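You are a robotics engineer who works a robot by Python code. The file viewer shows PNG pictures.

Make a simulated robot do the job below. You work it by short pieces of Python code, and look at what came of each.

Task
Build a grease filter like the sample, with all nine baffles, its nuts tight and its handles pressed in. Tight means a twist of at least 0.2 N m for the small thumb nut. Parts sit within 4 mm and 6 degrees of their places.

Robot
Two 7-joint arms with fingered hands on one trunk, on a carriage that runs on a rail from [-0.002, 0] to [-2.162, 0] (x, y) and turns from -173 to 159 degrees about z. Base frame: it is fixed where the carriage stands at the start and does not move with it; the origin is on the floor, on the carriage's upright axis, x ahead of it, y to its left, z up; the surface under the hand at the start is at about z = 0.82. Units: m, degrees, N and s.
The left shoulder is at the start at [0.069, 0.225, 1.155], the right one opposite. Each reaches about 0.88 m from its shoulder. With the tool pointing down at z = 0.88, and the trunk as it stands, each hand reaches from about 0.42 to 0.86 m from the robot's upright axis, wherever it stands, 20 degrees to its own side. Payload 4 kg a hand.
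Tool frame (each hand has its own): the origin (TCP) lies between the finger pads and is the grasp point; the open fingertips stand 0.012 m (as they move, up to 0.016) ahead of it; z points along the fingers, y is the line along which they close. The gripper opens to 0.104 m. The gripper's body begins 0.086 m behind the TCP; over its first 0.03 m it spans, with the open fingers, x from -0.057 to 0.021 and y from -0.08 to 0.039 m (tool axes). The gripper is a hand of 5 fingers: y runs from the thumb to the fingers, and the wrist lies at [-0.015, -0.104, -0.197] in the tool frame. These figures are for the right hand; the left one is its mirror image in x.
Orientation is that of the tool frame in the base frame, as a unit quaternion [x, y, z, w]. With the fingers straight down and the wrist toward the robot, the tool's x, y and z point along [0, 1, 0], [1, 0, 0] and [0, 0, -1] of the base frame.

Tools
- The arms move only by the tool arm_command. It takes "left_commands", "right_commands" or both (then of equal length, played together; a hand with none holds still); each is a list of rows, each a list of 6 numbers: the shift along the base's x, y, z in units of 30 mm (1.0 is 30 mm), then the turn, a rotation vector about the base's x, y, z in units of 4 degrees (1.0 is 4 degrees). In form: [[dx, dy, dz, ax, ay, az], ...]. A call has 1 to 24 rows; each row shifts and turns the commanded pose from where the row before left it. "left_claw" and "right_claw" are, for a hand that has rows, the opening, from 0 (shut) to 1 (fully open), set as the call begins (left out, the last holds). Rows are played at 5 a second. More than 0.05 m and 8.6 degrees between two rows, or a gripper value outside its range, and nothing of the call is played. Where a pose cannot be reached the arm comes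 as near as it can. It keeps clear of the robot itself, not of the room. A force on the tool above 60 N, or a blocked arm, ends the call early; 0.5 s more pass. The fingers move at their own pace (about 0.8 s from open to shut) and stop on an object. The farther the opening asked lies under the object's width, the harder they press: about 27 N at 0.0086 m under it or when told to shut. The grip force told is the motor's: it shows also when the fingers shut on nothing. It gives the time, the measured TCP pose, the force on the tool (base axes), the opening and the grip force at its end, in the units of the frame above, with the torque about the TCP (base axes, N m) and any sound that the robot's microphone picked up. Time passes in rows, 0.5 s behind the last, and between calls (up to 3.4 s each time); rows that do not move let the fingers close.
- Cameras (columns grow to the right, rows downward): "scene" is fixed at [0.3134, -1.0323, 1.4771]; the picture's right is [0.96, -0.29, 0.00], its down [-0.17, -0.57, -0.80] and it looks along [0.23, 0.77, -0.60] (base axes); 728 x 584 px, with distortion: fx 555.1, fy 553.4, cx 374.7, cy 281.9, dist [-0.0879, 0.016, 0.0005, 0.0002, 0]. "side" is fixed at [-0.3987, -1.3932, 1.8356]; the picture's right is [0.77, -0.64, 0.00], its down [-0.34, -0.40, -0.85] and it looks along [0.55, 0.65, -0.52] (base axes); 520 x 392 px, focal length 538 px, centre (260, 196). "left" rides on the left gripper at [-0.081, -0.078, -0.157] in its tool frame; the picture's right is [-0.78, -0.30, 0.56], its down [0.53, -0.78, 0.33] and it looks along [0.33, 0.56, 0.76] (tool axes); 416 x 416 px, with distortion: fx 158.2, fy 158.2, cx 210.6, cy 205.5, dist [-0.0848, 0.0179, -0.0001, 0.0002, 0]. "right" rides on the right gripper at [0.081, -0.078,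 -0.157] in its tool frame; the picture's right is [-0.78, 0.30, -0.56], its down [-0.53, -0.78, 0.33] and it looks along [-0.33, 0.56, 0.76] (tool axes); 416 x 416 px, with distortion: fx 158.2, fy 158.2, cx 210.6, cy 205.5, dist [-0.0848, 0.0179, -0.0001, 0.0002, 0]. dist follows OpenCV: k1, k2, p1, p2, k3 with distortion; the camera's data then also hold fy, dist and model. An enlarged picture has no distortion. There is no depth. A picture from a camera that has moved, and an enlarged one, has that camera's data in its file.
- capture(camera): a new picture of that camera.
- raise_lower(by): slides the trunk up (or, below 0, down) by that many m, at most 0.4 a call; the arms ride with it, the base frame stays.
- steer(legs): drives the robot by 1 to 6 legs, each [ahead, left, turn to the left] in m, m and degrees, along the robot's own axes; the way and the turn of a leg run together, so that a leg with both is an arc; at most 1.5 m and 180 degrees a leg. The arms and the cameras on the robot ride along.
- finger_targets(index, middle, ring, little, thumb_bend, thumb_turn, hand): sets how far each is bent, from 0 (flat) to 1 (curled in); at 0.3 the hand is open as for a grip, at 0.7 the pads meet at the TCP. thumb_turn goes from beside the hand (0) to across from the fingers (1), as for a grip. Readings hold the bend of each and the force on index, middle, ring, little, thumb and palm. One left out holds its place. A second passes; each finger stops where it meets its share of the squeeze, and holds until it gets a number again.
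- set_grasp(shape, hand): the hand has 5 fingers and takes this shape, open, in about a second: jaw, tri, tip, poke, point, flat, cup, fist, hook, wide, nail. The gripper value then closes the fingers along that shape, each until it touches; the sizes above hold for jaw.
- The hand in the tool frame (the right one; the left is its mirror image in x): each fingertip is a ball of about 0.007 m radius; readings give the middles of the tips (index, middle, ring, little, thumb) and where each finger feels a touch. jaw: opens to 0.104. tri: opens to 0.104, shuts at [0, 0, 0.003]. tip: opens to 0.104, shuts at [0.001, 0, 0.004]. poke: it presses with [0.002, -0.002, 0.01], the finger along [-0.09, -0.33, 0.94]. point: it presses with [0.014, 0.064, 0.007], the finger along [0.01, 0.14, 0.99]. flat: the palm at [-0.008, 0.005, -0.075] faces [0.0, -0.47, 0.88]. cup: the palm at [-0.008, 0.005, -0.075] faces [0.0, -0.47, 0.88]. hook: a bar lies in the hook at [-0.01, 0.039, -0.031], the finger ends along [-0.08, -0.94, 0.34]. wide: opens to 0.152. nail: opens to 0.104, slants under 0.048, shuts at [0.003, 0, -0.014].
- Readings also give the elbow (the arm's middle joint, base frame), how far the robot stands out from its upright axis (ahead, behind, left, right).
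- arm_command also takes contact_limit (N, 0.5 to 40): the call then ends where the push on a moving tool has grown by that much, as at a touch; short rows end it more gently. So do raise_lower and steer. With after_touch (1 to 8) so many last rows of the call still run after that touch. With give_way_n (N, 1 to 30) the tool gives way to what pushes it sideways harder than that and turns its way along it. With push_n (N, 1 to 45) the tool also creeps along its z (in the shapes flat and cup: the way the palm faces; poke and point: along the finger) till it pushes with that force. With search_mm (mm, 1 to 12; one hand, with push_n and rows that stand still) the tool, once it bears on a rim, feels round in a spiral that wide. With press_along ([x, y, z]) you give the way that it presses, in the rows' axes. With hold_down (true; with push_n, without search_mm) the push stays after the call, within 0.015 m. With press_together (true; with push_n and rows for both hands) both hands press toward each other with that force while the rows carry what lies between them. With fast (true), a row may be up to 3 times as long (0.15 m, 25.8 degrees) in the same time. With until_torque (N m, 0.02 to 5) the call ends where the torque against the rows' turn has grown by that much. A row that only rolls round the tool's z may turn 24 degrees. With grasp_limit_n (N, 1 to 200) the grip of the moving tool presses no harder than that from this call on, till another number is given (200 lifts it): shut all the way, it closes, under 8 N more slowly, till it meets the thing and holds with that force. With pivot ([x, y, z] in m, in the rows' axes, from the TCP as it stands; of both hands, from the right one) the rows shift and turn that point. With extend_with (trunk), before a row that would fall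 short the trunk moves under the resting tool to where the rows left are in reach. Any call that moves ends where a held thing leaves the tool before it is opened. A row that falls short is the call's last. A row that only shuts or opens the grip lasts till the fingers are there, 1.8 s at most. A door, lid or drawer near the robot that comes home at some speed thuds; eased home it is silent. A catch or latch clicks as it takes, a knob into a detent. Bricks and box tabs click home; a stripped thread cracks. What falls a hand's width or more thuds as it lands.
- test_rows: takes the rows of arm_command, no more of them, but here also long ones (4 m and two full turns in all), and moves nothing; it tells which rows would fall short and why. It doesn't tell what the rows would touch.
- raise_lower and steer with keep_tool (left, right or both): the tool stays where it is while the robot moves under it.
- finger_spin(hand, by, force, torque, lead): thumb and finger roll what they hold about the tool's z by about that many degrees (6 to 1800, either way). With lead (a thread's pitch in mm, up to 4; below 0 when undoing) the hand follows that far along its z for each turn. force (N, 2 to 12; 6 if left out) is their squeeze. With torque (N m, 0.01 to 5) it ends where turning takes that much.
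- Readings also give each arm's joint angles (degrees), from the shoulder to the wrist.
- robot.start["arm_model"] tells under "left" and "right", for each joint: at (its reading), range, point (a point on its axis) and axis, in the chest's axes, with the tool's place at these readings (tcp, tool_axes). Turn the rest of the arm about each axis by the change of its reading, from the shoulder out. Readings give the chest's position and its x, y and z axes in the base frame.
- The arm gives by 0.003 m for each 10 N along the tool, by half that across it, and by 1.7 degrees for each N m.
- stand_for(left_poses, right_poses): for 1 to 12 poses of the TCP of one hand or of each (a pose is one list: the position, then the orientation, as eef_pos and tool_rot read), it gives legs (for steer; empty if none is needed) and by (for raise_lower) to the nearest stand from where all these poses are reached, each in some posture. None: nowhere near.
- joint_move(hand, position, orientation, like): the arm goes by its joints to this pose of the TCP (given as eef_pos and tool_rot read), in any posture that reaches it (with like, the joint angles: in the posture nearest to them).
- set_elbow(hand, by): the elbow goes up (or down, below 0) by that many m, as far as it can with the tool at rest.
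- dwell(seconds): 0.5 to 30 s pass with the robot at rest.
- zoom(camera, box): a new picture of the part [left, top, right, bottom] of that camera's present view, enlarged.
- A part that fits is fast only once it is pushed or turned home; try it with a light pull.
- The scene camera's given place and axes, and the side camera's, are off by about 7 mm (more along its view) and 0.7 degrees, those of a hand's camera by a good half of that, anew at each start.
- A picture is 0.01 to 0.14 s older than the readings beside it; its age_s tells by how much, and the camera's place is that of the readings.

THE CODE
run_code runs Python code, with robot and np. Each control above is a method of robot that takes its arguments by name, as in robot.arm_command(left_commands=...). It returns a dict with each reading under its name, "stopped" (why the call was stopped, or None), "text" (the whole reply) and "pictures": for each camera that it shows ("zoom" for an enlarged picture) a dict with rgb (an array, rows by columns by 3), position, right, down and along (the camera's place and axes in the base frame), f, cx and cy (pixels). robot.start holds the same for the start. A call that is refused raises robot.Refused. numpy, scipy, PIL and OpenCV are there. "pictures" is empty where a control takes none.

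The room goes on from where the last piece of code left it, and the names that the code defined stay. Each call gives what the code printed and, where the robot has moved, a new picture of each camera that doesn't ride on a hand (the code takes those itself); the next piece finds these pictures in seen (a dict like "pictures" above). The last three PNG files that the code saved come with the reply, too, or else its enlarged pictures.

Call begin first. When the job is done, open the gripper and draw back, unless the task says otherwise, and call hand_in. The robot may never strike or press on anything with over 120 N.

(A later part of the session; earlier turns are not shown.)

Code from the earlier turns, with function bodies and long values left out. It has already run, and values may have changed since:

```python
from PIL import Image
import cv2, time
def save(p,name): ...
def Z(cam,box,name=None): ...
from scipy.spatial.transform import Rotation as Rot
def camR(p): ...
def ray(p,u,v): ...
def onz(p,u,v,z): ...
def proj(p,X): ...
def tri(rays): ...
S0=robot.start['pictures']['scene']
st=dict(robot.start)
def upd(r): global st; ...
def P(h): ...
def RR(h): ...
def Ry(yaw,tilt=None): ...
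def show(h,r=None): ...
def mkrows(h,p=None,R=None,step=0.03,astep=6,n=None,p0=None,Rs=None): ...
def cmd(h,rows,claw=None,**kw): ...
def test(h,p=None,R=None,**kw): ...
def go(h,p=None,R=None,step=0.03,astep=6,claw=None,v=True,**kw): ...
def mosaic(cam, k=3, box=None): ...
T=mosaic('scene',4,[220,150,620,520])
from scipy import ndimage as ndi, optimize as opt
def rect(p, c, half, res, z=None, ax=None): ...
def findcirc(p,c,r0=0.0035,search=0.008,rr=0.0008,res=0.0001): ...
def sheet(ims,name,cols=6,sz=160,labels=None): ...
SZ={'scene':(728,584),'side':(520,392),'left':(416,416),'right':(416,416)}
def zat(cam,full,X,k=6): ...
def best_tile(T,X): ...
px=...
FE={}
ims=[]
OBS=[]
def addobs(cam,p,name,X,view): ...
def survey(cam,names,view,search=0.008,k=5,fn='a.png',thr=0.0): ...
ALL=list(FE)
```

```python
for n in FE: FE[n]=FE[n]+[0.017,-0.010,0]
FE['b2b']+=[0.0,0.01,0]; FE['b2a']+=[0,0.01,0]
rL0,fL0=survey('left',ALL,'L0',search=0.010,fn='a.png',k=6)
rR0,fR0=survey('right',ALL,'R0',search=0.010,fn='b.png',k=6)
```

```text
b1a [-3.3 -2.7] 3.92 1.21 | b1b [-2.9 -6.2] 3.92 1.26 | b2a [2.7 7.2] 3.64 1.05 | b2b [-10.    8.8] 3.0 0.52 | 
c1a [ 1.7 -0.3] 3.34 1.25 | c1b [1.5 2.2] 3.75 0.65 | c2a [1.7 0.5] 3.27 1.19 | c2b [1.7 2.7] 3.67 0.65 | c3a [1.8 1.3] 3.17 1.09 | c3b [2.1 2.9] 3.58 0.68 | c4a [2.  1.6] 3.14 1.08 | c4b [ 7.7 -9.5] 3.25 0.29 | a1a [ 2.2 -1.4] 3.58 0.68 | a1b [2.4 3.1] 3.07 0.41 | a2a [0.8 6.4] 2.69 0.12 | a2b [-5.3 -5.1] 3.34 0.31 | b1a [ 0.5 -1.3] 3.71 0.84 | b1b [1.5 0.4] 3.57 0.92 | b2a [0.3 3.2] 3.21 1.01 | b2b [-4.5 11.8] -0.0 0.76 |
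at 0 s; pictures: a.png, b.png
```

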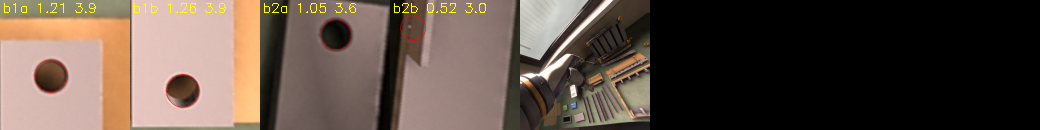

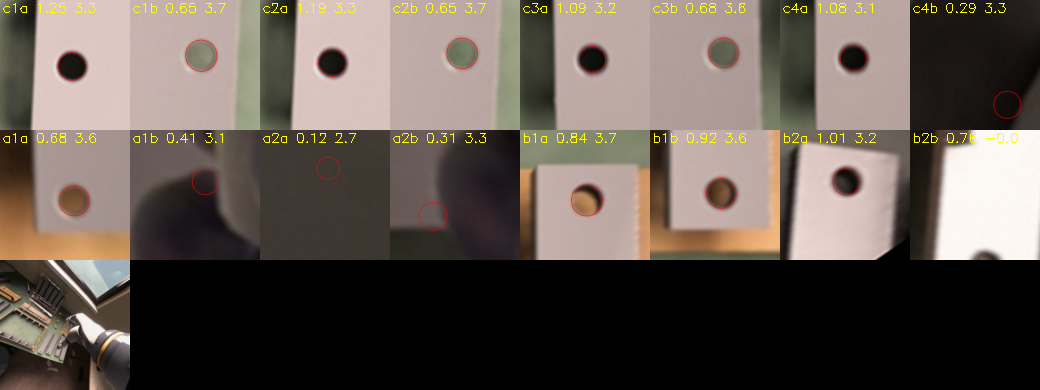

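```python
def keep(cam,res,names,view):
    for n in names.split(): addobs(cam,res[n][0],n,res[n][1],view)
keep('left',rL0,'b1a b1b b2a','L0'); keep('right',rR0,'c1a c1b c2a c2b c3a c3b c4a a1a b1a b1b b2a','R0')
FE['b2b']=np.array([0.718,-0.333,0.845]); FE['b2a']=np.array([0.745,-0.07,0.828])
go('left',[0.5,0.2,1.14],Ry(-45))
go('right',[0.5,-0.68,1.0],Ry(0))
rR1,_=survey('right',ALL,'R1',search=0.009,fn='a.png')
go('right',[0.56,-0.55,1.0],Ry(60))
rR2,_=survey('right',ALL,'R2',search=0.009,fn='b.png')
go('right',[0.64,-0.45,1.02],Ry(100))
rR3,_=survey('right',ALL,'R3',search=0.009,fn='c.png')
print(st['text'])
```

```text
left t 2.5 p [0.5007 0.1995 1.1419] ypr [-44.7  -0.1  -0.1] F [-0.9, 0.6, 0.4] T [0.01, -0.02, 0.03] w 0.1039 gf 0.0 ff [0.1, 0.0, 0.1, 0.0, 0.0, 0.0] stop None
right t 5.2 p [ 0.499  -0.6799  0.9999] ypr [ 0.2 -0.1  0.2] F [0.2, 0.1, 0.0] T [-0.03, 0.02, -0.05] w 0.1038 gf 0.0 ff [0.1, 0.0, 0.1, 0.0, 0.0, 0.1] stop None
c1b [-1.5  1.3] 3.76 0.83 | c2b [-1.5  2. ] 3.74 0.81 | c3a [-0.9  1.1] 3.46 1.41 | c3b [-1.4  2.7] 3.7 0.83 | c4a [-0.7  1.7] 3.44 1.37 | c4b [-1.4  2.9] 3.71 0.76 | a1a [-1.   0.7] 3.54 1.17 | a1b [1.2 2.4] 3.65 0.88 | a2a [-0.9  0.6] 3.45 1.09 | a2b [1.3 2.1] 3.56 0.81 | b1b [-1.2  0.9] 3.71 1.04 | b2b [-7.2  1.7] 3.38 1.06 | 
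right t 7.7 p [ 0.5586 -0.5499  0.9992] ypr [59.6 -0.5 -0.4] F [-1.0, 0.9, 0.9] T [0.03, 0.02, 0.02] w 0.1038 gf 0.1 ff [0.0, 0.0, 0.0, 0.0, 0.0, 0.1] stop None
c1a [6.8 3.4] 2.73 0.16 | c1b [-6.6  4.9] 3.73 0.77 | c2a [-1.4 -7. ] 2.69 0.15 | c2b [-6.6  5.4] 3.73 0.78 | c3a [ 2.4 -2.1] 2.73 0.14 | c3b [-6.6  5.8] 3.7 0.82 | c4a [2.7 3.9] 3.07 0.13 | c4b [-6.6  6.1] 3.73 0.8 | a1a [-6.5  3.6] 3.47 1.11 | a1b [-7.1  0. ] 2.94 0.12 | a2a [-8.4 -7.4] 2.2 0.62 | a2b [-4.4  5. ] 3.67 0.87 | b1a [-6.2  4.8] 3.05 0.73 | b1b [-6.4  4.6] 3.48 0.91 | b2a [-3.6  2.3] 2.61 0.55 | b2b [-4.1 -4.9] 1.34 0.62 | 
right t 9.3 p [ 0.6093 -0.4852  1.0137] ypr [85.6  0.1  0. ] F [-0.3, -0.2, 0.1] T [-0.01, -0.02, -0.01] w 0.1038 gf 0.2 ff [0.0, 0.0, 0.1, 0.0, 0.0, 0.0] stop None
c1a [-9.2  5.2] 3.38 1.2 | c1b [-9.3  7.4] 3.7 0.84 | c2a [-9.1  5.8] 3.45 1.25 | c2b [-9.2  7.8] 3.7 0.86 | c3a [-9.   6.5] 3.49 1.34 | c3b [-9.1  8.2] 3.69 0.89 | c4b [-9.   8.3] 3.71 0.91 | a1a [-9.9  5.7] 3.47 1.17 | a1b [-7.9  7.6] 3.77 1.0 | a2a [-9.9  5.7] 3.55 1.14 | a2b [-7.9  7.2] 3.75 1.02 | b1a [-9.8  7.6] 3.09 0.7 | b1b [-9.6  7.2] 3.43 0.99 | b2a [-5.1  5.8] 2.73 0.59 | b2b [-4.8  1.5] 2.72 0.39 | 
time: 9.3
left_eef_pos: [0.5009, 0.1994, 1.1415]
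left_tool_rot: [0.925, 0.381, 0.0, 0.0]
left_wrist_force: [-0.2, 0.1, 0.3]
left_wrist_torque: [-0.03, 0.01, -0.01]
left_gripper_width: 0.1039
left_finger_force: 0.0
left_shape: jaw
left_bend: [0.3, 0.3, 0.3, 0.3, 0.3, 0.97]
left_finger forces: [0.0, 0.0, 0.1, 0.1, 0.0, 0.0]
left_fingertips: [[-0.0062, 0.0574, 0.0029], [0.0112, 0.0595, 0.003], [0.0272, 0.0594, -0.0003], [0.0439, 0.0574, -0.0181], [-0.0008, -0.0588, 0.0021]]
left_joint angles: [78.8, 50.6, -40.7, 109.2, 89.5, -94.2, 9.8]
left_elbow: [0.2947, 0.4798, 1.1254]
right_eef_pos: [0.6093, -0.4852, 1.0137]
right_tool_rot: [0.038, 0.999, 0.0, -0.001]
right_wrist_force: [-0.3, -0.2, 0.1]
right_wrist_torque: [-0.01, -0.02, -0.01]
right_gripper_width: 0.1038
right_finger_force: 0.2
right_shape: jaw
right_bend: [0.3, 0.3, 0.3, 0.3, 0.3, 0.97]
right_finger forces: [0.0, 0.0, 0.1, 0.0, 0.0, 0.0]
right_fingertips: [[0.0061, 0.0582, 0.0031], [-0.0107, 0.059, 0.0041], [-0.0276, 0.0583, 0.0001], [-0.043, 0.0567, -0.0193], [-0.0004, -0.0585, 0.002]]
right_joint angles: [94.4, 34.4, -37.3, 2.8, 69.5, -111.6, -110.0]
right_elbow: [0.3554, -0.4048, 1.1954]
right hand out of reach, approached as far as the arm can: row 5 (row 5: joint 4 at its end (1 is at the shoulder); short by 0.01 m and 3.0 degrees)
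right joints allow a turn about the tool's z of: [0.0, 0.0]
trunk travel left (down, up): [-0.65, 0.29]
robot x, y, heading: [-0.0018, 0.0011, 0.2]
stands out: [0.675, 2.38, 0.561, 0.652]
chest position: [-0.0002, -0.0014, 1.1568]
chest axes: [[1.0, 0.0, -0.0003], [0.0, 1.0, 0.0], [0.0003, 0.0, 1.0]]
at 9 s; pictures: scene, side, a.png, b.png, c.png
```

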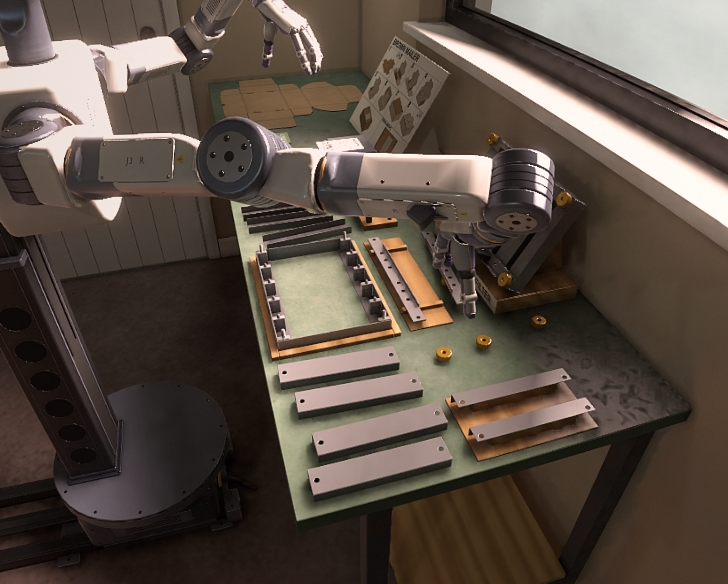

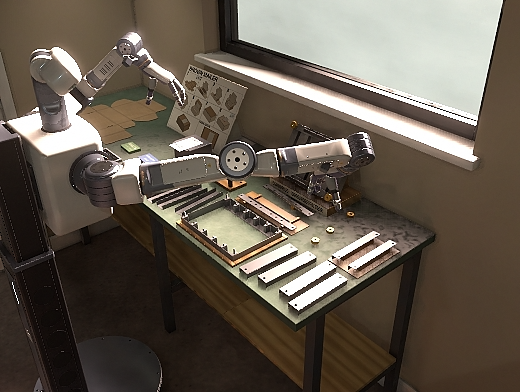

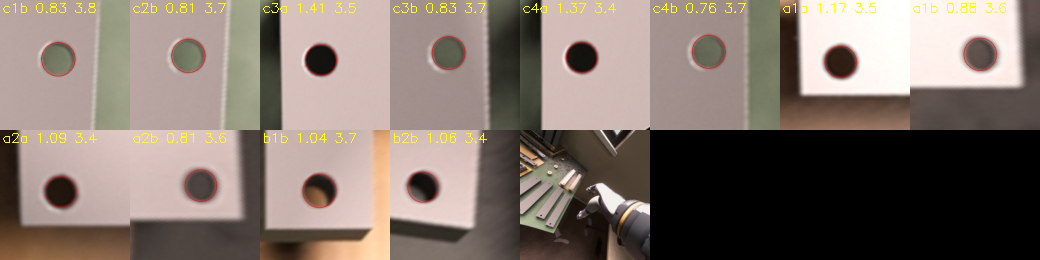

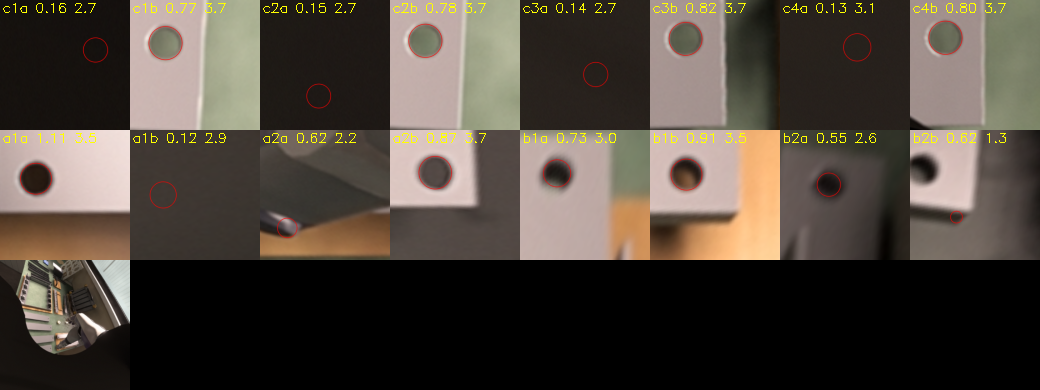

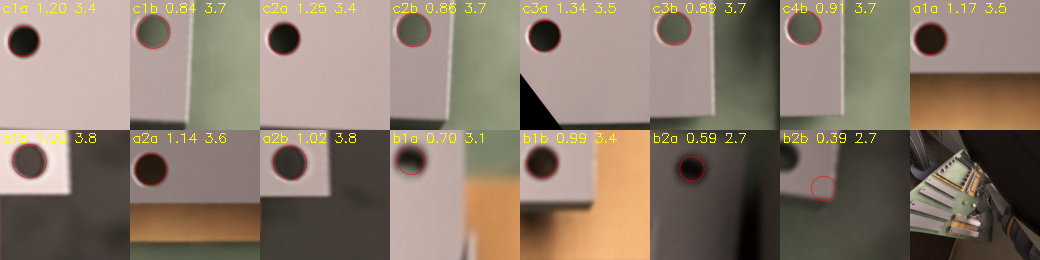

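```python
keep('right',rR1,'c1b c2b c3a c3b c4a c4b a1a a1b a2a a2b b1b b2b','R1')
keep('right',rR2,'c1b c2b c3b c4b a1a a2b b1b','R2')
keep('right',rR3,'c1a c1b c2a c2b c3a c3b c4b a1a a1b a2a a2b b1b','R3')
for n in FE: FE[n]=FE[n]+[-0.005,0.003,0]
FE['b2b']+=[-0.006,0,0]
go('right',[0.5,-0.45,1.02],Ry(0))
go('right',[0.5,-0.3,1.02],Ry(-60))
rR4,_=survey('right',ALL,'R4',search=0.01,fn='a.png')
go('right',[0.5,-0.45,1.02],Ry(0))
go('right',[0.55,-0.55,1.0],Rot.from_euler('y',-30,degrees=True)*Ry(0))
rR5,_=survey('right',ALL,'R5',search=0.01,fn='b.png')
go('right',[0.48,-0.45,1.0],Rot.from_euler('x',30,degrees=True)*Ry(10))
rR6,_=survey('right',ALL,'R6',search=0.01,fn='c.png')
print(st['right_joint angles'])
```

```text
right t 13.0 p [ 0.5001 -0.4493  1.0199] ypr [ 0.2 -0.1 -0.2] F [0.7, -0.4, -0.1] T [0.02, 0.01, 0.0] w 0.1038 gf 0.1 ff [0.0, 0.0, 0.0, 0.1, 0.1, 0.0] stop None
right t 15.7 p [ 0.5011 -0.3011  1.0178] ypr [-60.1  -0.   -0.1] F [0.3, -0.7, 0.9] T [0.03, 0.03, 0.01] w 0.1038 gf 0.2 ff [0.1, 0.0, 0.0, 0.0, 0.1, 0.0] stop None
c1a [1.1 7.8] 4.2 0.59 | c1b [ 4.8 -6.6] 3.59 0.7 | c2a [-9.3  9.7] 2.8 0.18 | c2b [ 4.9 -6. ] 3.51 0.65 | c3a [ -9.9 -10.3] 0.0 0.65 | c3b [ 5.1 -5.5] 3.34 0.64 | c4a [ 6.9 -6.8] 2.7 0.36 | c4b [-10.    5.6] 2.96 0.25 | a1a [-8.9  6.3] 3.99 0.4 | a1b [  6.6 -11.1] 3.06 0.65 | a2a [-8.7  6.9] 4.0 0.37 | a2b [  5.3 -10.7] 3.75 0.36 | b1b [ 4.3 -9.5] 3.51 0.97 | b2b [ 5.8 -3.5] 3.65 0.86 | 
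right t 18.4 p [ 0.4996 -0.4507  1.0213] ypr [-0.1  0.2  0.1] F [0.2, 0.4, 0.4] T [0.01, -0.02, -0.01] w 0.1038 gf 0.1 ff [0.0, 0.2, 0.0, 0.1, 0.0, 0.0] stop None
right t 20.1 p [ 0.5497 -0.5504  1.0005] ypr [  0.3 -29.8   0.1] F [0.2, 0.1, 0.2] T [0.03, 0.03, 0.03] w 0.1038 gf 0.1 ff [0.0, 0.0, 0.0, 0.1, 0.0, 0.0] stop None
c1b [ 7.8 -0.2] 3.94 1.01 | c2b [ 8.3 -0.3] 3.87 0.89 | c3b [ 8.8 -0.8] 3.71 0.87 | c4b [ 8.8 -1.4] 3.76 0.78 | a1a [11.  -4.5] 3.71 1.0 | a1b [12.3 -7.5] 3.23 0.39 | a2a [ 8.8 -8.1] 5.52 0.48 | a2b [11.7 -8.8] 3.81 0.36 | b1b [ 9.4 -0. ] 3.86 1.0 | b2b [9.9 2.8] 3.39 0.98 | 
right t 21.9 p [ 0.4796 -0.449   1.0005] ypr [ 9.8 -0.1 29.8] F [1.0, 0.2, 0.1] T [0.0, -0.01, -0.03] w 0.1038 gf 0.0 ff [0.0, 0.1, 0.0, 0.1, 0.1, 0.0] stop None
c1a [5.3 0.4] 3.43 1.31 | c1b [6.1 2.5] 3.8 0.69 | c2a [5.2 0.8] 3.45 1.3 | c2b [-6.1  1.9] 3.37 0.14 | c3a [5.1 1.1] 3.44 1.29 | c3b [6.2 2.4] 3.67 0.76 | c4a [5.  1.3] 3.47 1.32 | c4b [-6.4  9.7] 2.27 0.21 | a1a [-9.9 11.2] 2.11 0.5 | a1b [ 1.1 -8.3] 3.33 0.08 | a2a [-11.5   9.7] 3.4 0.29 | a2b [ 4.4 -1.9] 2.71 0.08 | b1a [8.3 4.5] 2.81 0.69 | b1b [7.4 1.8] 3.72 0.8 | b2a [10.9  3.9] 2.86 0.6 | b2b [8.2 4.6] 3.35 0.83 | 
[87.0, 94.9, -87.6, 96.8, 126.4, -52.0, -10.7]
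at 22 s; pictures: scene, side, a.png, b.png, c.png
```

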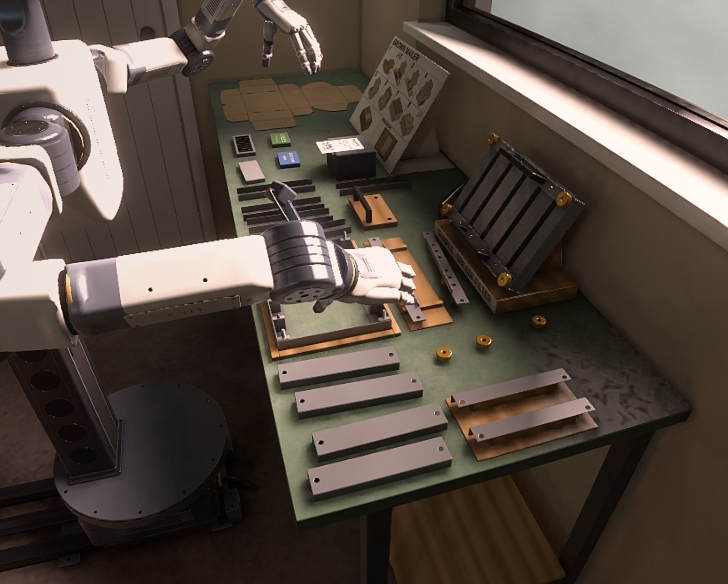

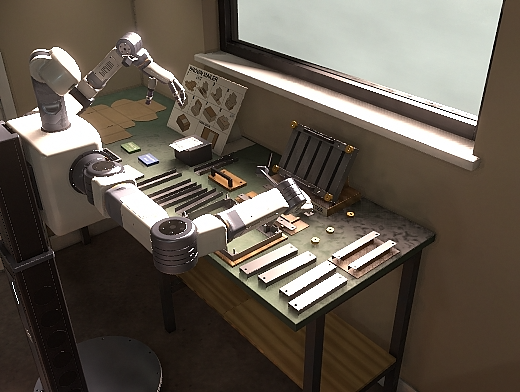

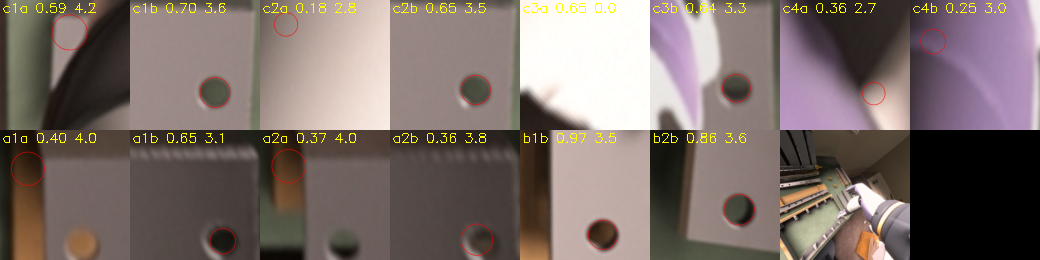

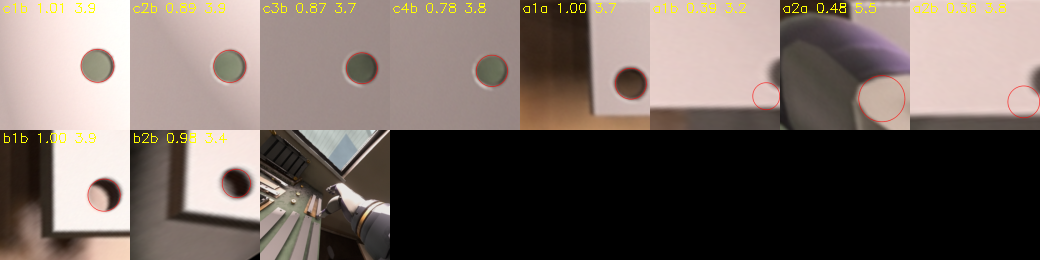

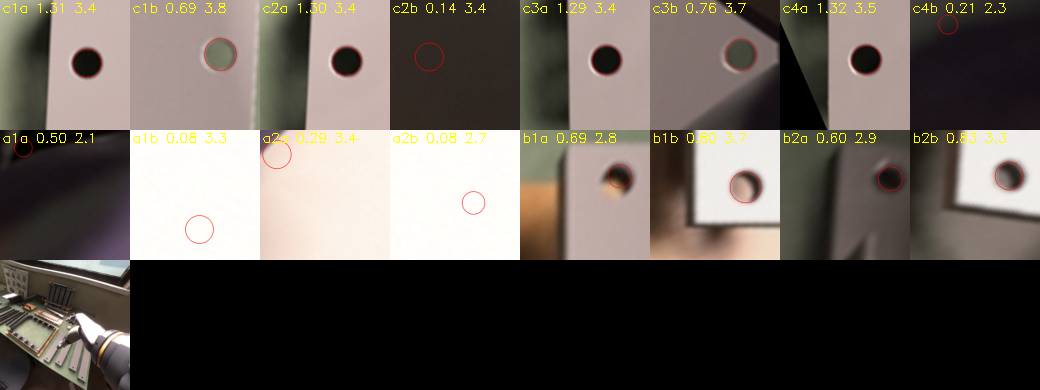

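```python
keep('right',rR4,'c1b c2b c3b b1b b2b','R4'); keep('right',rR5,'c1b c2b c3b c4b a1a b1b b2b','R5'); keep('right',rR6,'c1a c1b c2a c3a c3b c4a b1b b2b','R6')
CAL={c:np.zeros(6) for c in ['scene','side','left','right']}
def BA(v=True,sp=0.0006,sr=0.12,fixz={}):
    names=sorted({o['name'] for o in OBS}); cams=sorted({o['cam'] for o in OBS}); views=sorted({o['view'] for o in OBS if o['cam'] in('left','right')})
    ni={n:i for i,n in enumerate(names)};ci={n:i for i,n in enumerate(cams)};vi={n:i for i,n in enumerate(views)}
    a=3*len(names); b=a+6*len(cams)
    x0=np.r_[np.concatenate([FE[n] for n in names]),np.concatenate([CAL[c] for c in cams]),np.zeros(6*len(views))]
    I=np.array([ni[o['name']] for o in OBS]);C=np.array([ci[o['cam']] for o in OBS]);V=np.array([vi.get(o['view'],-1) for o in OBS])
    O=np.array([o['o'] for o in OBS]);Rm=np.array([o['R'] for o in OBS]);D=np.array([o['dc'] for o in OBS])
    def parts(x):
        X=x[:a].reshape(-1,3);K=x[a:b].reshape(-1,6);Vv=np.r_[x[b:].reshape(-1,6),np.zeros((1,6))]
        k=K[C]+Vv[V]
        c=np.einsum('nji,nj->ni',Rm,X[I]-O)-k[:,:3]
        c=Rot.from_rotvec(k[:,3:]).inv().apply(c)
        return np.cross(c,D),X,K,Vv
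    def f(x):
        e,X,K,Vv=parts(x)
        return np.r_[e.ravel()/0.0002,(Vv[:-1]/np.r_[[sp]*3,[np.radians(sr)]*3]).ravel(),(K/np.r_[[0.008]*3,[np.radians(0.8)]*3]).ravel(),[(X[ni[n],2]-z)/0.0003 for n,z in fixz.items()]]
    s=opt.least_squares(f,x0,x_scale=1e-3,loss='soft_l1',f_scale=2)
    e,X,K,Vv=parts(s.x); sd=np.sqrt(np.diag(np.linalg.inv(s.jac.T@s.jac)))
    for n in names: FE[n]=X[ni[n]].copy()
    for c in cams: CAL[c]=K[ci[c]].copy()
    if v:
        print('rms mm',np.sqrt((e**2).sum(1).mean())*1e3)
        for c in cams: print(c,K[ci[c],:3]*1e3,np.degrees(K[ci[c],3:]),'sd',np.round(sd[a+6*ci[c]:][:3]*1e3,2),np.round(np.degrees(sd[a+6*ci[c]:][3:6]),2))
        for w in views: print(w,np.round(Vv[vi[w],:3]*1e3,2),np.round(np.degrees(Vv[vi[w],3:]),2))
        for n in names: print(n,FE[n],np.round(sd[3*ni[n]:][:3]*1e3,2))
        for o,ee in zip(OBS,np.linalg.norm(e,axis=1)):
            if ee>0.0006: print('out',o['view'],o['name'],round(ee*1e3,2))
BA()
```

```text
rms mm 0.04142892253659901
left [3.5151 0.6838 2.8254] [-0.0856  0.1582  0.1878] sd [2.8  4.86 2.26] [0.49 0.34 0.35]
right [ 3.0083  4.214  -6.1168] [-0.2519 -0.009   0.1075] sd [0.81 0.79 1.06] [0.1  0.09 0.14]
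scene [ 3.8698  1.9019 -7.1416] [-0.0043  0.5268 -0.4161] sd [1.93 1.78 2.24] [0.1  0.13 0.13]
L0 [0.02 0.   0.02] [-0.  0.  0.]
R0 [-0.15  0.13 -0.09] [-0.06 -0.08  0.07]
R1 [ 0.28 -0.25 -0.2 ] [ 0.07  0.01 -0.03]
R2 [-0.03 -0.65  0.58] [ 0.1   0.02 -0.03]
R3 [-0.24  0.75  0.11] [-0.08 -0.06 -0.05]
R4 [ 0.13 -0.1  -0.03] [0.04 0.05 0.  ]
R5 [ 0.12 -0.   -0.07] [-0.1   0.07  0.03]
R6 [-0.11  0.18 -0.29] [ 0.01 -0.01  0.02]
a1a [ 0.6073 -0.5575  0.8489] [0.64 0.66 1.58]
a1b [ 0.7827 -0.5577  0.8486] [0.97 0.83 1.67]
a2a [ 0.6072 -0.6221  0.8489] [0.74 0.78 1.61]
a2b [ 0.7826 -0.6224  0.8487] [1.02 0.92 1.67]
b1a [ 0.6186 -0.0769  0.8385] [1.12 1.26 1.93]
b1b [ 0.6184 -0.3454  0.8383] [0.62 0.57 1.58]
b2a [ 0.747  -0.0665  0.8259] [1.32 1.34 1.96]
b2b [ 0.7086 -0.3316  0.8461] [0.75 0.65 1.64]
c1a [ 0.3666 -0.4131  0.8395] [0.78 0.8  1.56]
c1b [ 0.5417 -0.422   0.8392] [0.56 0.56 1.54]
c2a [ 0.382  -0.479   0.8395] [0.75 0.78 1.56]
c2b [ 0.557  -0.488   0.8392] [0.56 0.58 1.56]
c3a [ 0.3921 -0.5609  0.8394] [0.78 0.84 1.58]
c3b [ 0.5674 -0.5587  0.8392] [0.63 0.67 1.58]
c4a [ 0.3732 -0.6185  0.8394] [0.87 0.95 1.6 ]
c4b [ 0.5485 -0.6188  0.8392] [0.7  0.79 1.6 ]
at 22 s; pictures: none, as the robot has not moved
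```

```python
def fix(p,cam):
    q=dict(p); R=camR(p); k=CAL[cam]
    q['position']=np.array(p['position'],float)+R@k[:3]; R2=R@Rot.from_rotvec(k[3:]).as_matrix()
    q['right'],q['down'],q['along']=R2.T; q['raw']=p; q['cam']=cam; return q
def ZZ(cam,box,name=None): return fix(Z(cam,box,name),cam)
def cap(cam,name=None):
    p=fix(robot.capture(camera=cam)['pictures'][cam],cam)
    if name: save(p,name)
    return p
def addobs(cam,p,name,X,view):
    raw=p.get('raw',p); d=X-np.array(p['position'],float); d/=np.linalg.norm(d)
    OBS.append(dict(cam=cam,o=np.array(raw['position'],float),R=camR(raw),name=name,dc=camR(p).T@d,view=view))
def zat(cam,full,X,k=6,name=None):
    W,H=SZ[cam]; u,v=proj(full,X)[0]; w,h=W/k,H/k
    l=min(max(u-w/2,0),W-w); t=min(max(v-h/2,0),H-h)
    return ZZ(cam,[float(l),float(t),float(l+w),float(t+h)],name)
def survey(cam,names,view,search=0.008,k=5,fn='a.png',thr=0.0):
    full=cap(cam); W,H=SZ[cam]
    tiles=[];ims=[];lab=[];res={}
    for n in names:
        X=FE[n]; c=(X-full['position'])@camR(full)
        if c[2]<0.02 or np.hypot(c[0],c[1])/c[2]>1.6: continue
        u,v=proj(full,X)[0]
        if not(12<u<W-12 and 12<v<H-12): continue
        ok=False
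        if tiles:
            m,t=best_tile(tiles,X); ok=m>0.016*t['f']/c[2]
        if not ok: t=zat(cam,full,X,k); tiles.append(t)
        X2,r,s,vis=findcirc(t,X,search=search,rr=0.0004,r0=0.0036); res[n]=(t,X2,r,s); ims.append(vis); lab.append('%s %.2f %.1f'%(n,s,r*1e3))
        print(n,np.round((X2-X)*1e3,1)[:2],round(r*1e3,2),round(s,2),end=' | ')
    print()
    sheet(ims+[full['rgb']],fn,cols=8,sz=130,labels=lab)
    return res,full
go('right',[0.45,-0.5,1.1],Ry(0))
go('right',[0.25,-0.62,1.1],Ry(-45))
print(st['right_elbow'],st['right_joint angles'])
go('left',[0.55,-0.1,1.05],Ry(-45))
rL1,_=survey('left',ALL,'L1',search=0.008,fn='a.png')
go('left',[0.5,-0.25,1.02],Ry(-20))
rL2,_=survey('left',ALL,'L2',search=0.008,fn='b.png')
rD,_=survey('side',ALL,'D',search=0.02,fn='c.png',k=6)
```

```text
right t 23.6 p [ 0.4506 -0.501   1.0998] ypr [ 0.  -0.2  0.2] F [-0.3, -0.5, 0.5] T [0.01, -0.02, 0.0] w 0.1038 gf 0.0 ff [0.0, 0.1, 0.1, 0.0, 0.0, 0.1] stop None
right t 25.8 p [ 0.2508 -0.622   1.0984] ypr [-44.5   0.2   0.3] F [1.0, 0.3, -0.2] T [0.0, 0.02, 0.02] w 0.1038 gf 0.0 ff [0.0, 0.0, 0.0, 0.1, 0.1, 0.1] stop None
[-0.1078, -0.5175, 1.1357] [98.5, 124.4, -65.8, 117.4, 78.7, -89.7, 33.4]
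left t 28.5 p [ 0.5504 -0.0979  1.0458] ypr [-44.7   0.    0.1] F [1.1, 0.0, -0.9] T [0.0, 0.0, -0.02] w 0.1039 gf 0.2 ff [0.1, 0.0, 0.1, 0.0, 0.0, 0.1] stop None
c1a [-1.8  1.7] 3.47 1.46 | c1b [-2.5  1.7] 3.74 0.9 | c2a [-1.6  2.2] 3.4 1.42 | c2b [-2.6  2.2] 3.63 0.91 | c3a [-1.4  3.1] 3.45 1.27 | c3b [-2.6  2.9] 3.52 0.98 | c4b [-2.4  3.7] 3.45 0.96 | a1a [-3.3  3.7] 3.51 0.62 | a1b [-3.6  2.8] 3.33 0.77 | a2a [-2.8  4. ] 3.44 0.99 | a2b [-3.8  3.7] 3.41 0.59 | b1a [-2.8  0.8] 3.76 1.16 | b1b [-2.9  1.3] 3.72 1.0 | b2a [-3.   0.7] 3.51 1.08 | b2b [-3.3  1.5] 3.71 0.95 | 
left t 30.9 p [ 0.499  -0.2523  1.0222] ypr [-20.   -0.   -0.3] F [-0.5, 0.3, -0.8] T [0.01, 0.01, 0.04] w 0.1039 gf 0.1 ff [0.1, 0.0, 0.0, 0.0, 0.0, 0.0] stop None
c1a [-0.8 -2.6] 3.58 1.61 | c1b [-1.  -2.4] 3.83 0.92 | c2b [-1.  -2.3] 3.77 0.96 | c3b [-1. -2.] 3.71 1.0 | c4b [-0.9 -1.8] 3.71 1.0 | a1a [-1.  -1.9] 3.8 0.84 | a1b [-1.7 -1.7] 3.74 1.0 | a2a [-1.  -1.6] 3.74 0.86 | a2b [-1.8 -1.2] 3.71 1.01 | b1a [-7.3  7.8] 3.82 0.14 | b1b [-1.2 -2.4] 3.73 1.13 | b2a [6.3 4.1] 3.07 0.24 | b2b [-1.4 -2.3] 3.68 1.13 | 
c1a [-18.9 -19. ] 3.58 1.57 | c1b [-20.  -17.5] 3.57 0.86 | c2a [-18.  -17.5] 3.65 1.62 | c2b [-19.3 -15.7] 3.86 1.32 | c3a [-16.8 -15.8] 3.71 1.68 | c3b [-18.1 -14.2] 3.79 1.4 | c4a [-15.7 -14.9] 3.75 1.65 | c4b [-17.  -13.4] 3.86 1.39 | a1a [-18.5 -14.2] 3.69 1.2 | a1b [-19.7 -12.3] 3.8 1.5 | a2a [-17.4 -12.8] 3.77 1.33 | a2b [-18.5 -11.2] 3.8 1.41 | b1a [ 8.6 18.1] 3.3 0.67 | b1b [-5.9  9.9] 3.07 0.77 | b2a [ 4.4 20.7] 1.74 0.83 | b2b [16.9 10.6] 3.11 0.68 |
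at 31 s; pictures: scene, side, a.png, b.png, c.png
```

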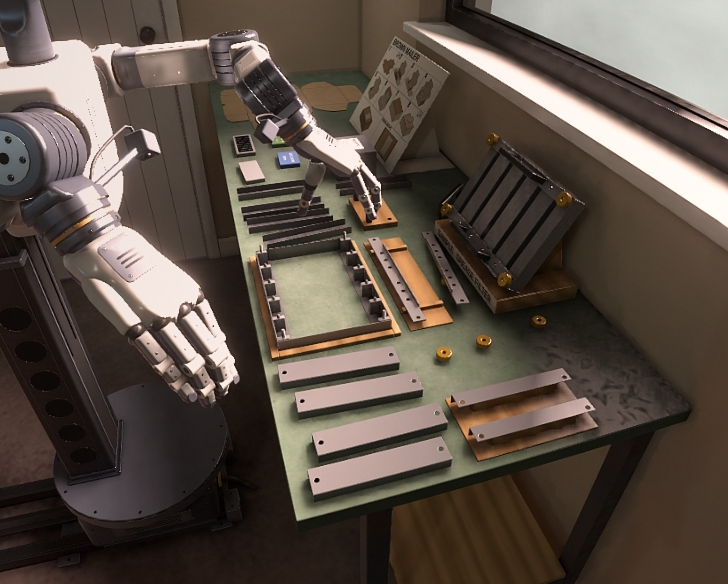

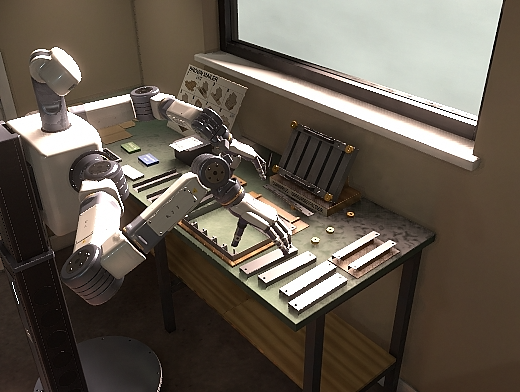

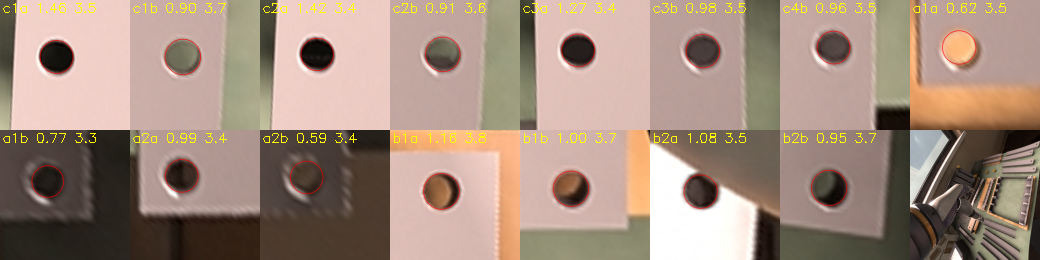

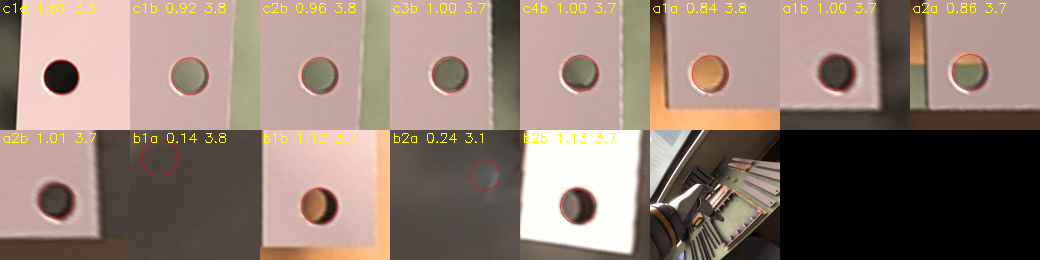

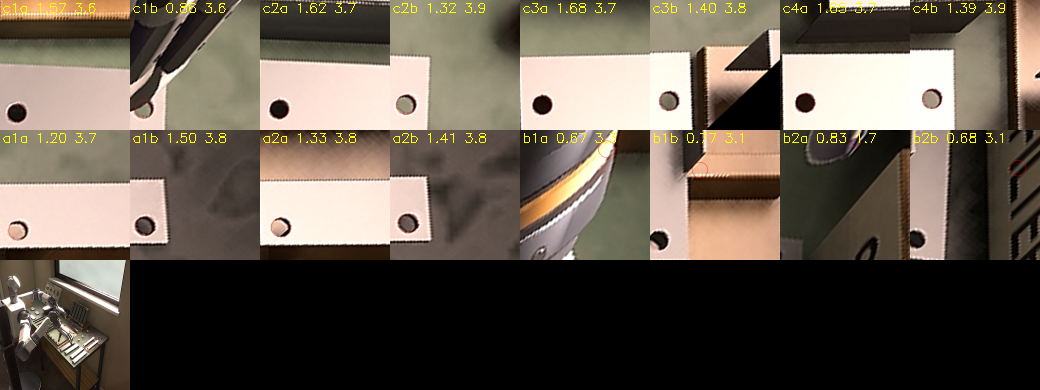

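```python
keep('left',rL1,'c1a c1b c2a c2b c3a c3b c4b a1a a1b a2a b1a b1b b2b','L1'); keep('left',rL2,'c1a c1b c2b c3b c4b a1a a1b a2a a2b b1b b2b','L2')
keep('side',rD,'c1a c2a c2b c3a c3b c4a c4b a1a a1b a2a a2b','D')
BA(v=False)
go('left',[0.5,-0.36,1.02],Ry(15))
rL3,_=survey('left',ALL,'L3',search=0.006,fn='a.png')
go('left',[0.5,-0.2,1.02],Ry(-80))
rL4,_=survey('left',ALL,'L4',search=0.006,fn='b.png')
print(st['left_joint angles'],st['left_elbow'])
go('left',[0.55,-0.2,1.02],Rot.from_euler('y',-25,degrees=True)*Ry(-40))
rL5,_=survey('left',ALL,'L5',search=0.006,fn='c.png')
print(st['left_joint angles'],st['left_elbow'])
```

```text
left t 31.7 p [ 0.5014 -0.2736  1.0224] ypr [-12.6  -0.3  -0.2] F [0.0, 0.5, 0.2] T [-0.03, -0.01, 0.0] w 0.1039 gf 0.1 ff [0.1, 0.0, 0.0, 0.0, 0.0, 0.0] stop None
c1a [-0.2  1.3] 3.6 1.6 | c1b [-0.7  1.5] 3.82 0.93 | c2b [-0.6  1.6] 3.81 0.96 | c3b [-0.4  1.8] 3.74 1.03 | c4b [-0.3  1.9] 3.75 1.01 | a1a [-0.4  1.8] 3.8 0.93 | a1b [-1.   2.2] 3.77 1.02 | a2a [-0.3  2. ] 3.79 0.88 | a2b [-0.9  2.3] 3.77 1.02 | b1a [-3.2 -1.8] 3.5 0.13 | b1b [-1.   1.4] 3.8 1.2 | b2a [2.6 5.4] 3.22 0.12 | b2b [-1.4  1.4] 3.68 1.1 | 
left t 34.4 p [ 0.4993 -0.2021  1.0214] ypr [-80.4  -0.1   0.1] F [-1.2, 0.3, 0.1] T [-0.02, 0.02, -0.01] w 0.1039 gf 0.0 ff [0.1, 0.1, 0.0, 0.0, 0.1, 0.1] stop None
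c1a [0.8 0.8] 3.39 1.33 | c1b [0.3 0.7] 3.75 0.82 | c2a [0.8 1. ] 3.27 1.26 | c2b [0.4 0.9] 3.72 0.8 | c3a [0.8 1.2] 3.32 1.12 | c3b [0.5 1.1] 3.55 0.8 | c4a [1.  1.1] 3.22 1.04 | c4b [0.4 1.1] 3.44 0.83 | a1a [-0.3  1.5] 3.47 0.55 | a1b [4.7 6.2] 3.05 0.11 | a2a [0.2 1.3] 3.43 0.87 | a2b [-0.3  1.2] 3.58 0.67 | b1a [ 0.1 -0.3] 3.84 1.2 | b1b [0.1 0.6] 3.69 0.99 | b2a [-0.3 -0.4] 3.65 1.26 | b2b [-6.8 -5.5] 4.19 0.2 | 
[92.2, 0.4, -81.8, 77.9, 92.1, -61.6, -3.0] [0.4078, 0.2084, 1.17]
left t 36.9 p [ 0.5482 -0.1987  1.0189] ypr [-39.8 -24.8   0.1] F [-0.3, -0.3, 0.3] T [-0.04, 0.04, 0.0] w 0.1039 gf 0.1 ff [0.0, 0.1, 0.0, 0.0, 0.0, 0.1] stop None
c1b [-0.4  0.7] 3.81 0.94 | c2b [-0.5  0.9] 3.77 0.9 | c3b [-0.5  1.2] 3.69 0.95 | c4b [-0.5  1.5] 3.68 0.9 | a1a [-0.4  1.1] 3.79 0.69 | a1b [-1.4  1.2] 3.67 0.88 | a2a [-0.8  1.6] 3.6 1.02 | a2b [-1.5  1.5] 3.61 0.87 | b1a [-0.1 -0.1] 3.85 1.02 | b1b [-0.5  0.5] 3.79 1.06 | b2a [-4.6  5.2] 2.95 0.23 | b2b [-0.8  0.5] 3.6 1.16 | 
[96.6, -0.8, -93.7, 94.0, 39.1, -68.5, 62.6] [0.4038, 0.1998, 1.1892]
at 37 s; pictures: scene, side, a.png, b.png, c.png
```

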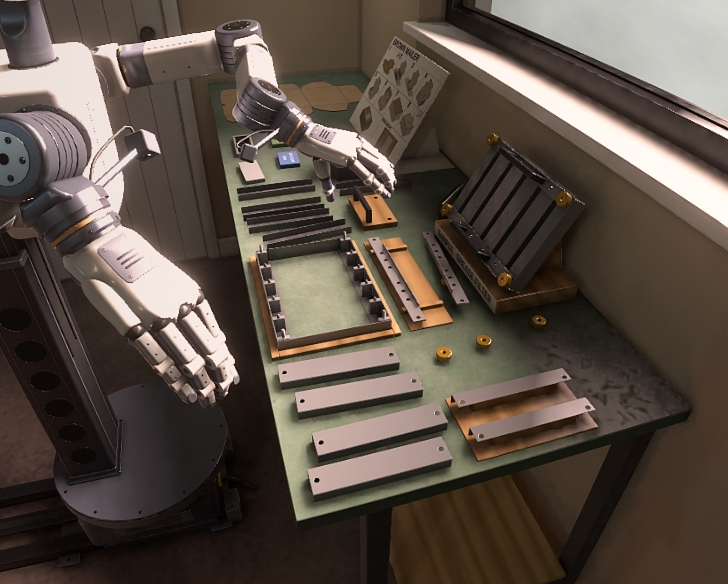

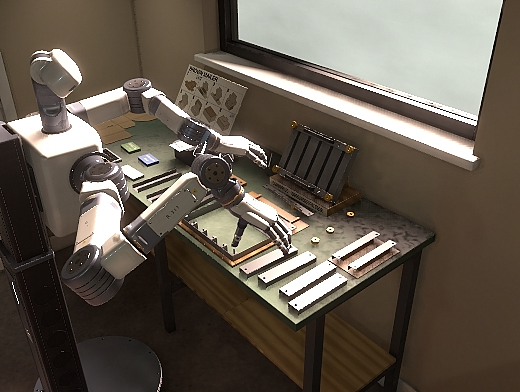

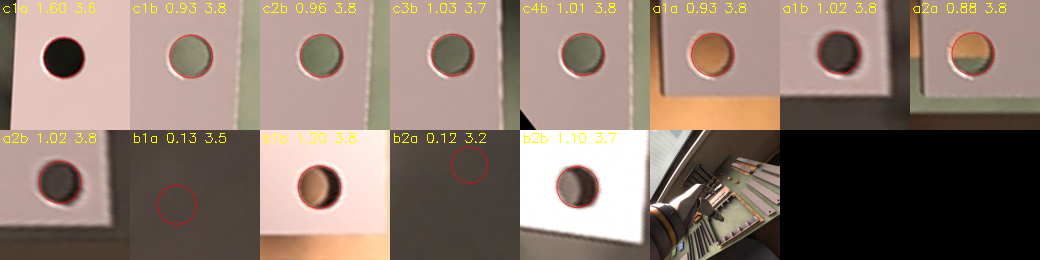

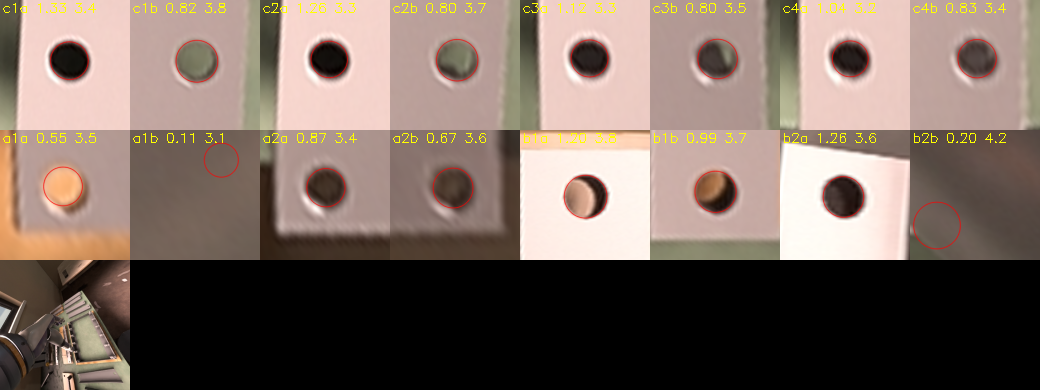

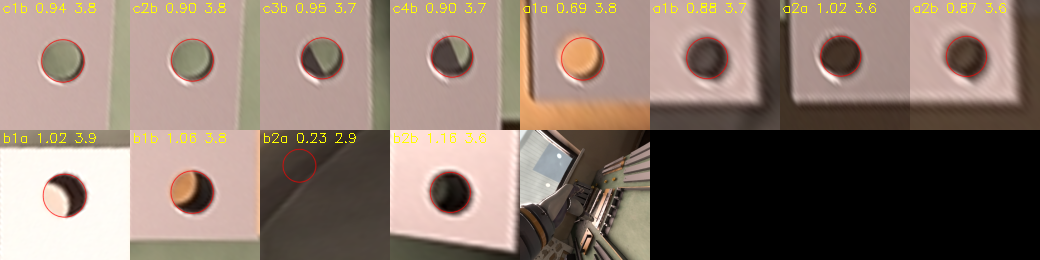

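```python
keep('left',rL3,'c1a c1b c2b c3b c4b a1a a1b a2a a2b b1b b2b','L3'); keep('left',rL4,'c1a c1b c2a c2b c3a c3b c4a c4b a2a b1a b1b b2a','L4'); keep('left',rL5,'c1b c2b c3b c4b a1a a1b a2a a2b b1a b1b b2b','L5')
BA(sp=0.0005,sr=0.1)
def tiles_for(cam,pts,k=4,margin=25):
    full=cap(cam); W,H=SZ[cam]; TT=[]
    for X in pts:
        c=(X-full['position'])@camR(full)
        if c[2]<0.02 or np.hypot(c[0],c[1])/c[2]>2.2: continue
        u,v=proj(full,X)[0]
        if not(0<u<W and 0<v<H): continue
        if TT and best_tile(TT,X)[0]>margin: continue
        if TT and not(8<u<W-8 and 8<v<H-8) and best_tile(TT,X)[0]>0: continue
        TT.append(zat(cam,full,X,k))
    return TT
def compose(TT,c,half,res,ax=None):
    hx,hy=(half,half) if np.isscalar(half) else half
    xs=np.arange(-hx,hx+1e-9,res); ys=np.arange(hy,-hy-1e-9,-res); gx,gy=np.meshgrid(xs,ys)
    ax=ax if ax is not None else np.eye(3)[:2]
    X=np.array(c)+np.outer(gx.ravel(),ax[0])+np.outer(gy.ravel(),ax[1])
    out=np.zeros(gx.shape+(3,),np.uint8); bm=np.zeros(gx.shape)
    for t in TT:
        uv=proj(t,X).reshape(*gx.shape,2).astype(np.float32); h,w=t['rgb'].shape[:2]
        m=np.minimum(np.minimum(uv[...,0],w-1-uv[...,0]),np.minimum(uv[...,1],h-1-uv[...,1]))
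        im=cv2.remap(t['rgb'],uv[...,0],uv[...,1],cv2.INTER_CUBIC); s=m>bm; out[s]=im[s]; bm[s]=m[s]
    return out
def grid(im,c,half,res,step=0.02,gam=0.75):
    hx,hy=(half,half) if np.isscalar(half) else half
    im=(255*(im/255.)**gam).astype(np.uint8); ov=im.copy()
    for x in np.arange(np.ceil((c[0]-hx)/step)*step,c[0]+hx,step):
        u=int(round((x-c[0]+hx)/res)); cv2.line(ov,(u,0),(u,im.shape[0]),(0,255,255),1); cv2.putText(im,'%d'%round(x*1e3),(u+2,11),0,0.38,(255,255,0),1);cv2.putText(ov,'%d'%round(x*1e3),(u+2,11),0,0.38,(255,255,0),1)
    for y in np.arange(np.ceil((c[1]-hy)/step)*step,c[1]+hy,step):
        v=int(round((c[1]+hy-y)/res)); cv2.line(ov,(0,v),(im.shape[1],v),(0,255,255),1); cv2.putText(im,'%d'%round(y*1e3),(1,v-2),0,0.38,(255,255,0),1);cv2.putText(ov,'%d'%round(y*1e3),(1,v-2),0,0.38,(255,255,0),1)
    return cv2.addWeighted(im,0.75,ov,0.25,0)
def gpts(c,half,d=0.02):
    hx,hy=(half,half) if np.isscalar(half) else half
    return [np.array([c[0]+x,c[1]+y,c[2]]) for y in np.linspace(-hy,hy,int(2*hy/d)+2) for x in np.linspace(-hx,hx,int(2*hx/d)+2)]
def top(TT,c,half,res,name,step=0.02):
    im=grid(compose(TT,c,half,res),c,half,res,step)
    if name: Image.fromarray(im).save(name)
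    return im
go('left',[0.52,-0.2,1.0],Ry(-45))
c=[0.463,-0.212,0.855]; half=(0.11,0.155)
TL1=tiles_for('left',gpts(c,half),k=3.5); print(len(TL1))
top(TL1,c,half,0.0003,'a.png')
TS=tiles_for('scene',gpts(c,half),k=6); print(len(TS))
top(TS,c,half,0.0003,'b.png')
cap('left','c.png');
```

```text
rms mm 0.07176214980036887
left [1.3526 2.2367 3.0098] [0.05   0.2053 0.0966] sd [0.69 0.66 0.77] [0.08 0.07 0.08]
right [ 2.8523  4.6717 -6.2679] [-0.2145 -0.0073  0.0421] sd [0.6  0.58 0.77] [0.07 0.07 0.09]
scene [ 3.696   2.2007 -8.5697] [-0.0239  0.5228 -0.5058] sd [1.37 1.3  1.43] [0.07 0.08 0.08]
side [ 2.5889 -3.8025  0.3018] [0.4136 0.077  0.5508] sd [2.77 2.9  2.75] [0.1  0.1  0.09]
L0 [0.33 0.12 0.14] [-0.06  0.06 -0.  ]
L1 [-0.13 -0.26  0.4 ] [ 0.05 -0.01 -0.02]
L2 [-0.02  0.94  0.16] [-0.04 -0.05  0.03]
L3 [ 0.2  -0.61 -0.16] [0.07 0.01 0.05]
L4 [-0.13 -0.16 -0.44] [-0.01  0.03 -0.  ]
L5 [-0.22  0.14 -0.1 ] [ 0.   -0.04 -0.05]
R0 [-0.16  0.1  -0.38] [-0.04 -0.09  0.09]
R1 [ 0.46 -0.23  0.03] [ 0.09  0.05 -0.02]
R2 [-0.04 -0.62  0.6 ] [ 0.1   0.02 -0.04]
R3 [-0.31  0.59  0.18] [-0.09 -0.06 -0.06]
R4 [ 0.06 -0.08 -0.13] [0.04 0.03 0.  ]
R5 [ 0.13  0.05 -0.04] [-0.08  0.06  0.04]
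R6 [-0.1   0.2  -0.23] [-0.01 -0.02  0.  ]
a1a [ 0.6076 -0.5577  0.848 ] [0.48 0.5  1.02]
a1b [ 0.7833 -0.5578  0.848 ] [0.62 0.59 1.07]
a2a [ 0.6076 -0.6225  0.848 ] [0.54 0.58 1.04]
a2b [ 0.7834 -0.6226  0.848 ] [0.67 0.65 1.09]
b1a [ 0.6186 -0.0757  0.837 ] [0.61 0.58 1.12]
b1b [ 0.6185 -0.3451  0.8373] [0.41 0.4  1.02]
b2a [ 0.7473 -0.0653  0.8246] [0.74 0.66 1.19]
b2b [ 0.7089 -0.3312  0.8451] [0.48 0.44 1.05]
c1a [ 0.3662 -0.4133  0.8383] [0.5  0.51 1.01]
c1b [ 0.5417 -0.4221  0.8383] [0.4  0.41 1.  ]
c2a [ 0.3817 -0.4793  0.8383] [0.5  0.52 1.02]
c2b [ 0.5571 -0.4882  0.8383] [0.43 0.44 1.01]
c3a [ 0.392  -0.5614  0.8383] [0.54 0.57 1.03]
c3b [ 0.5677 -0.559   0.8383] [0.48 0.5  1.02]
c4a [ 0.3731 -0.6192  0.8384] [0.6  0.63 1.04]
c4b [ 0.5488 -0.6193  0.8383] [0.53 0.57 1.03]
left t 38.4 p [ 0.5214 -0.1992  1.0004] ypr [-44.8  -0.5  -0.3] F [0.0, -0.3, 0.1] T [-0.01, -0.01, -0.01] w 0.1039 gf 0.0 ff [0.0, 0.0, 0.0, 0.1, 0.0, 0.0] stop None
10
7
at 38 s; pictures: scene, side, a.png, b.png, c.png
```

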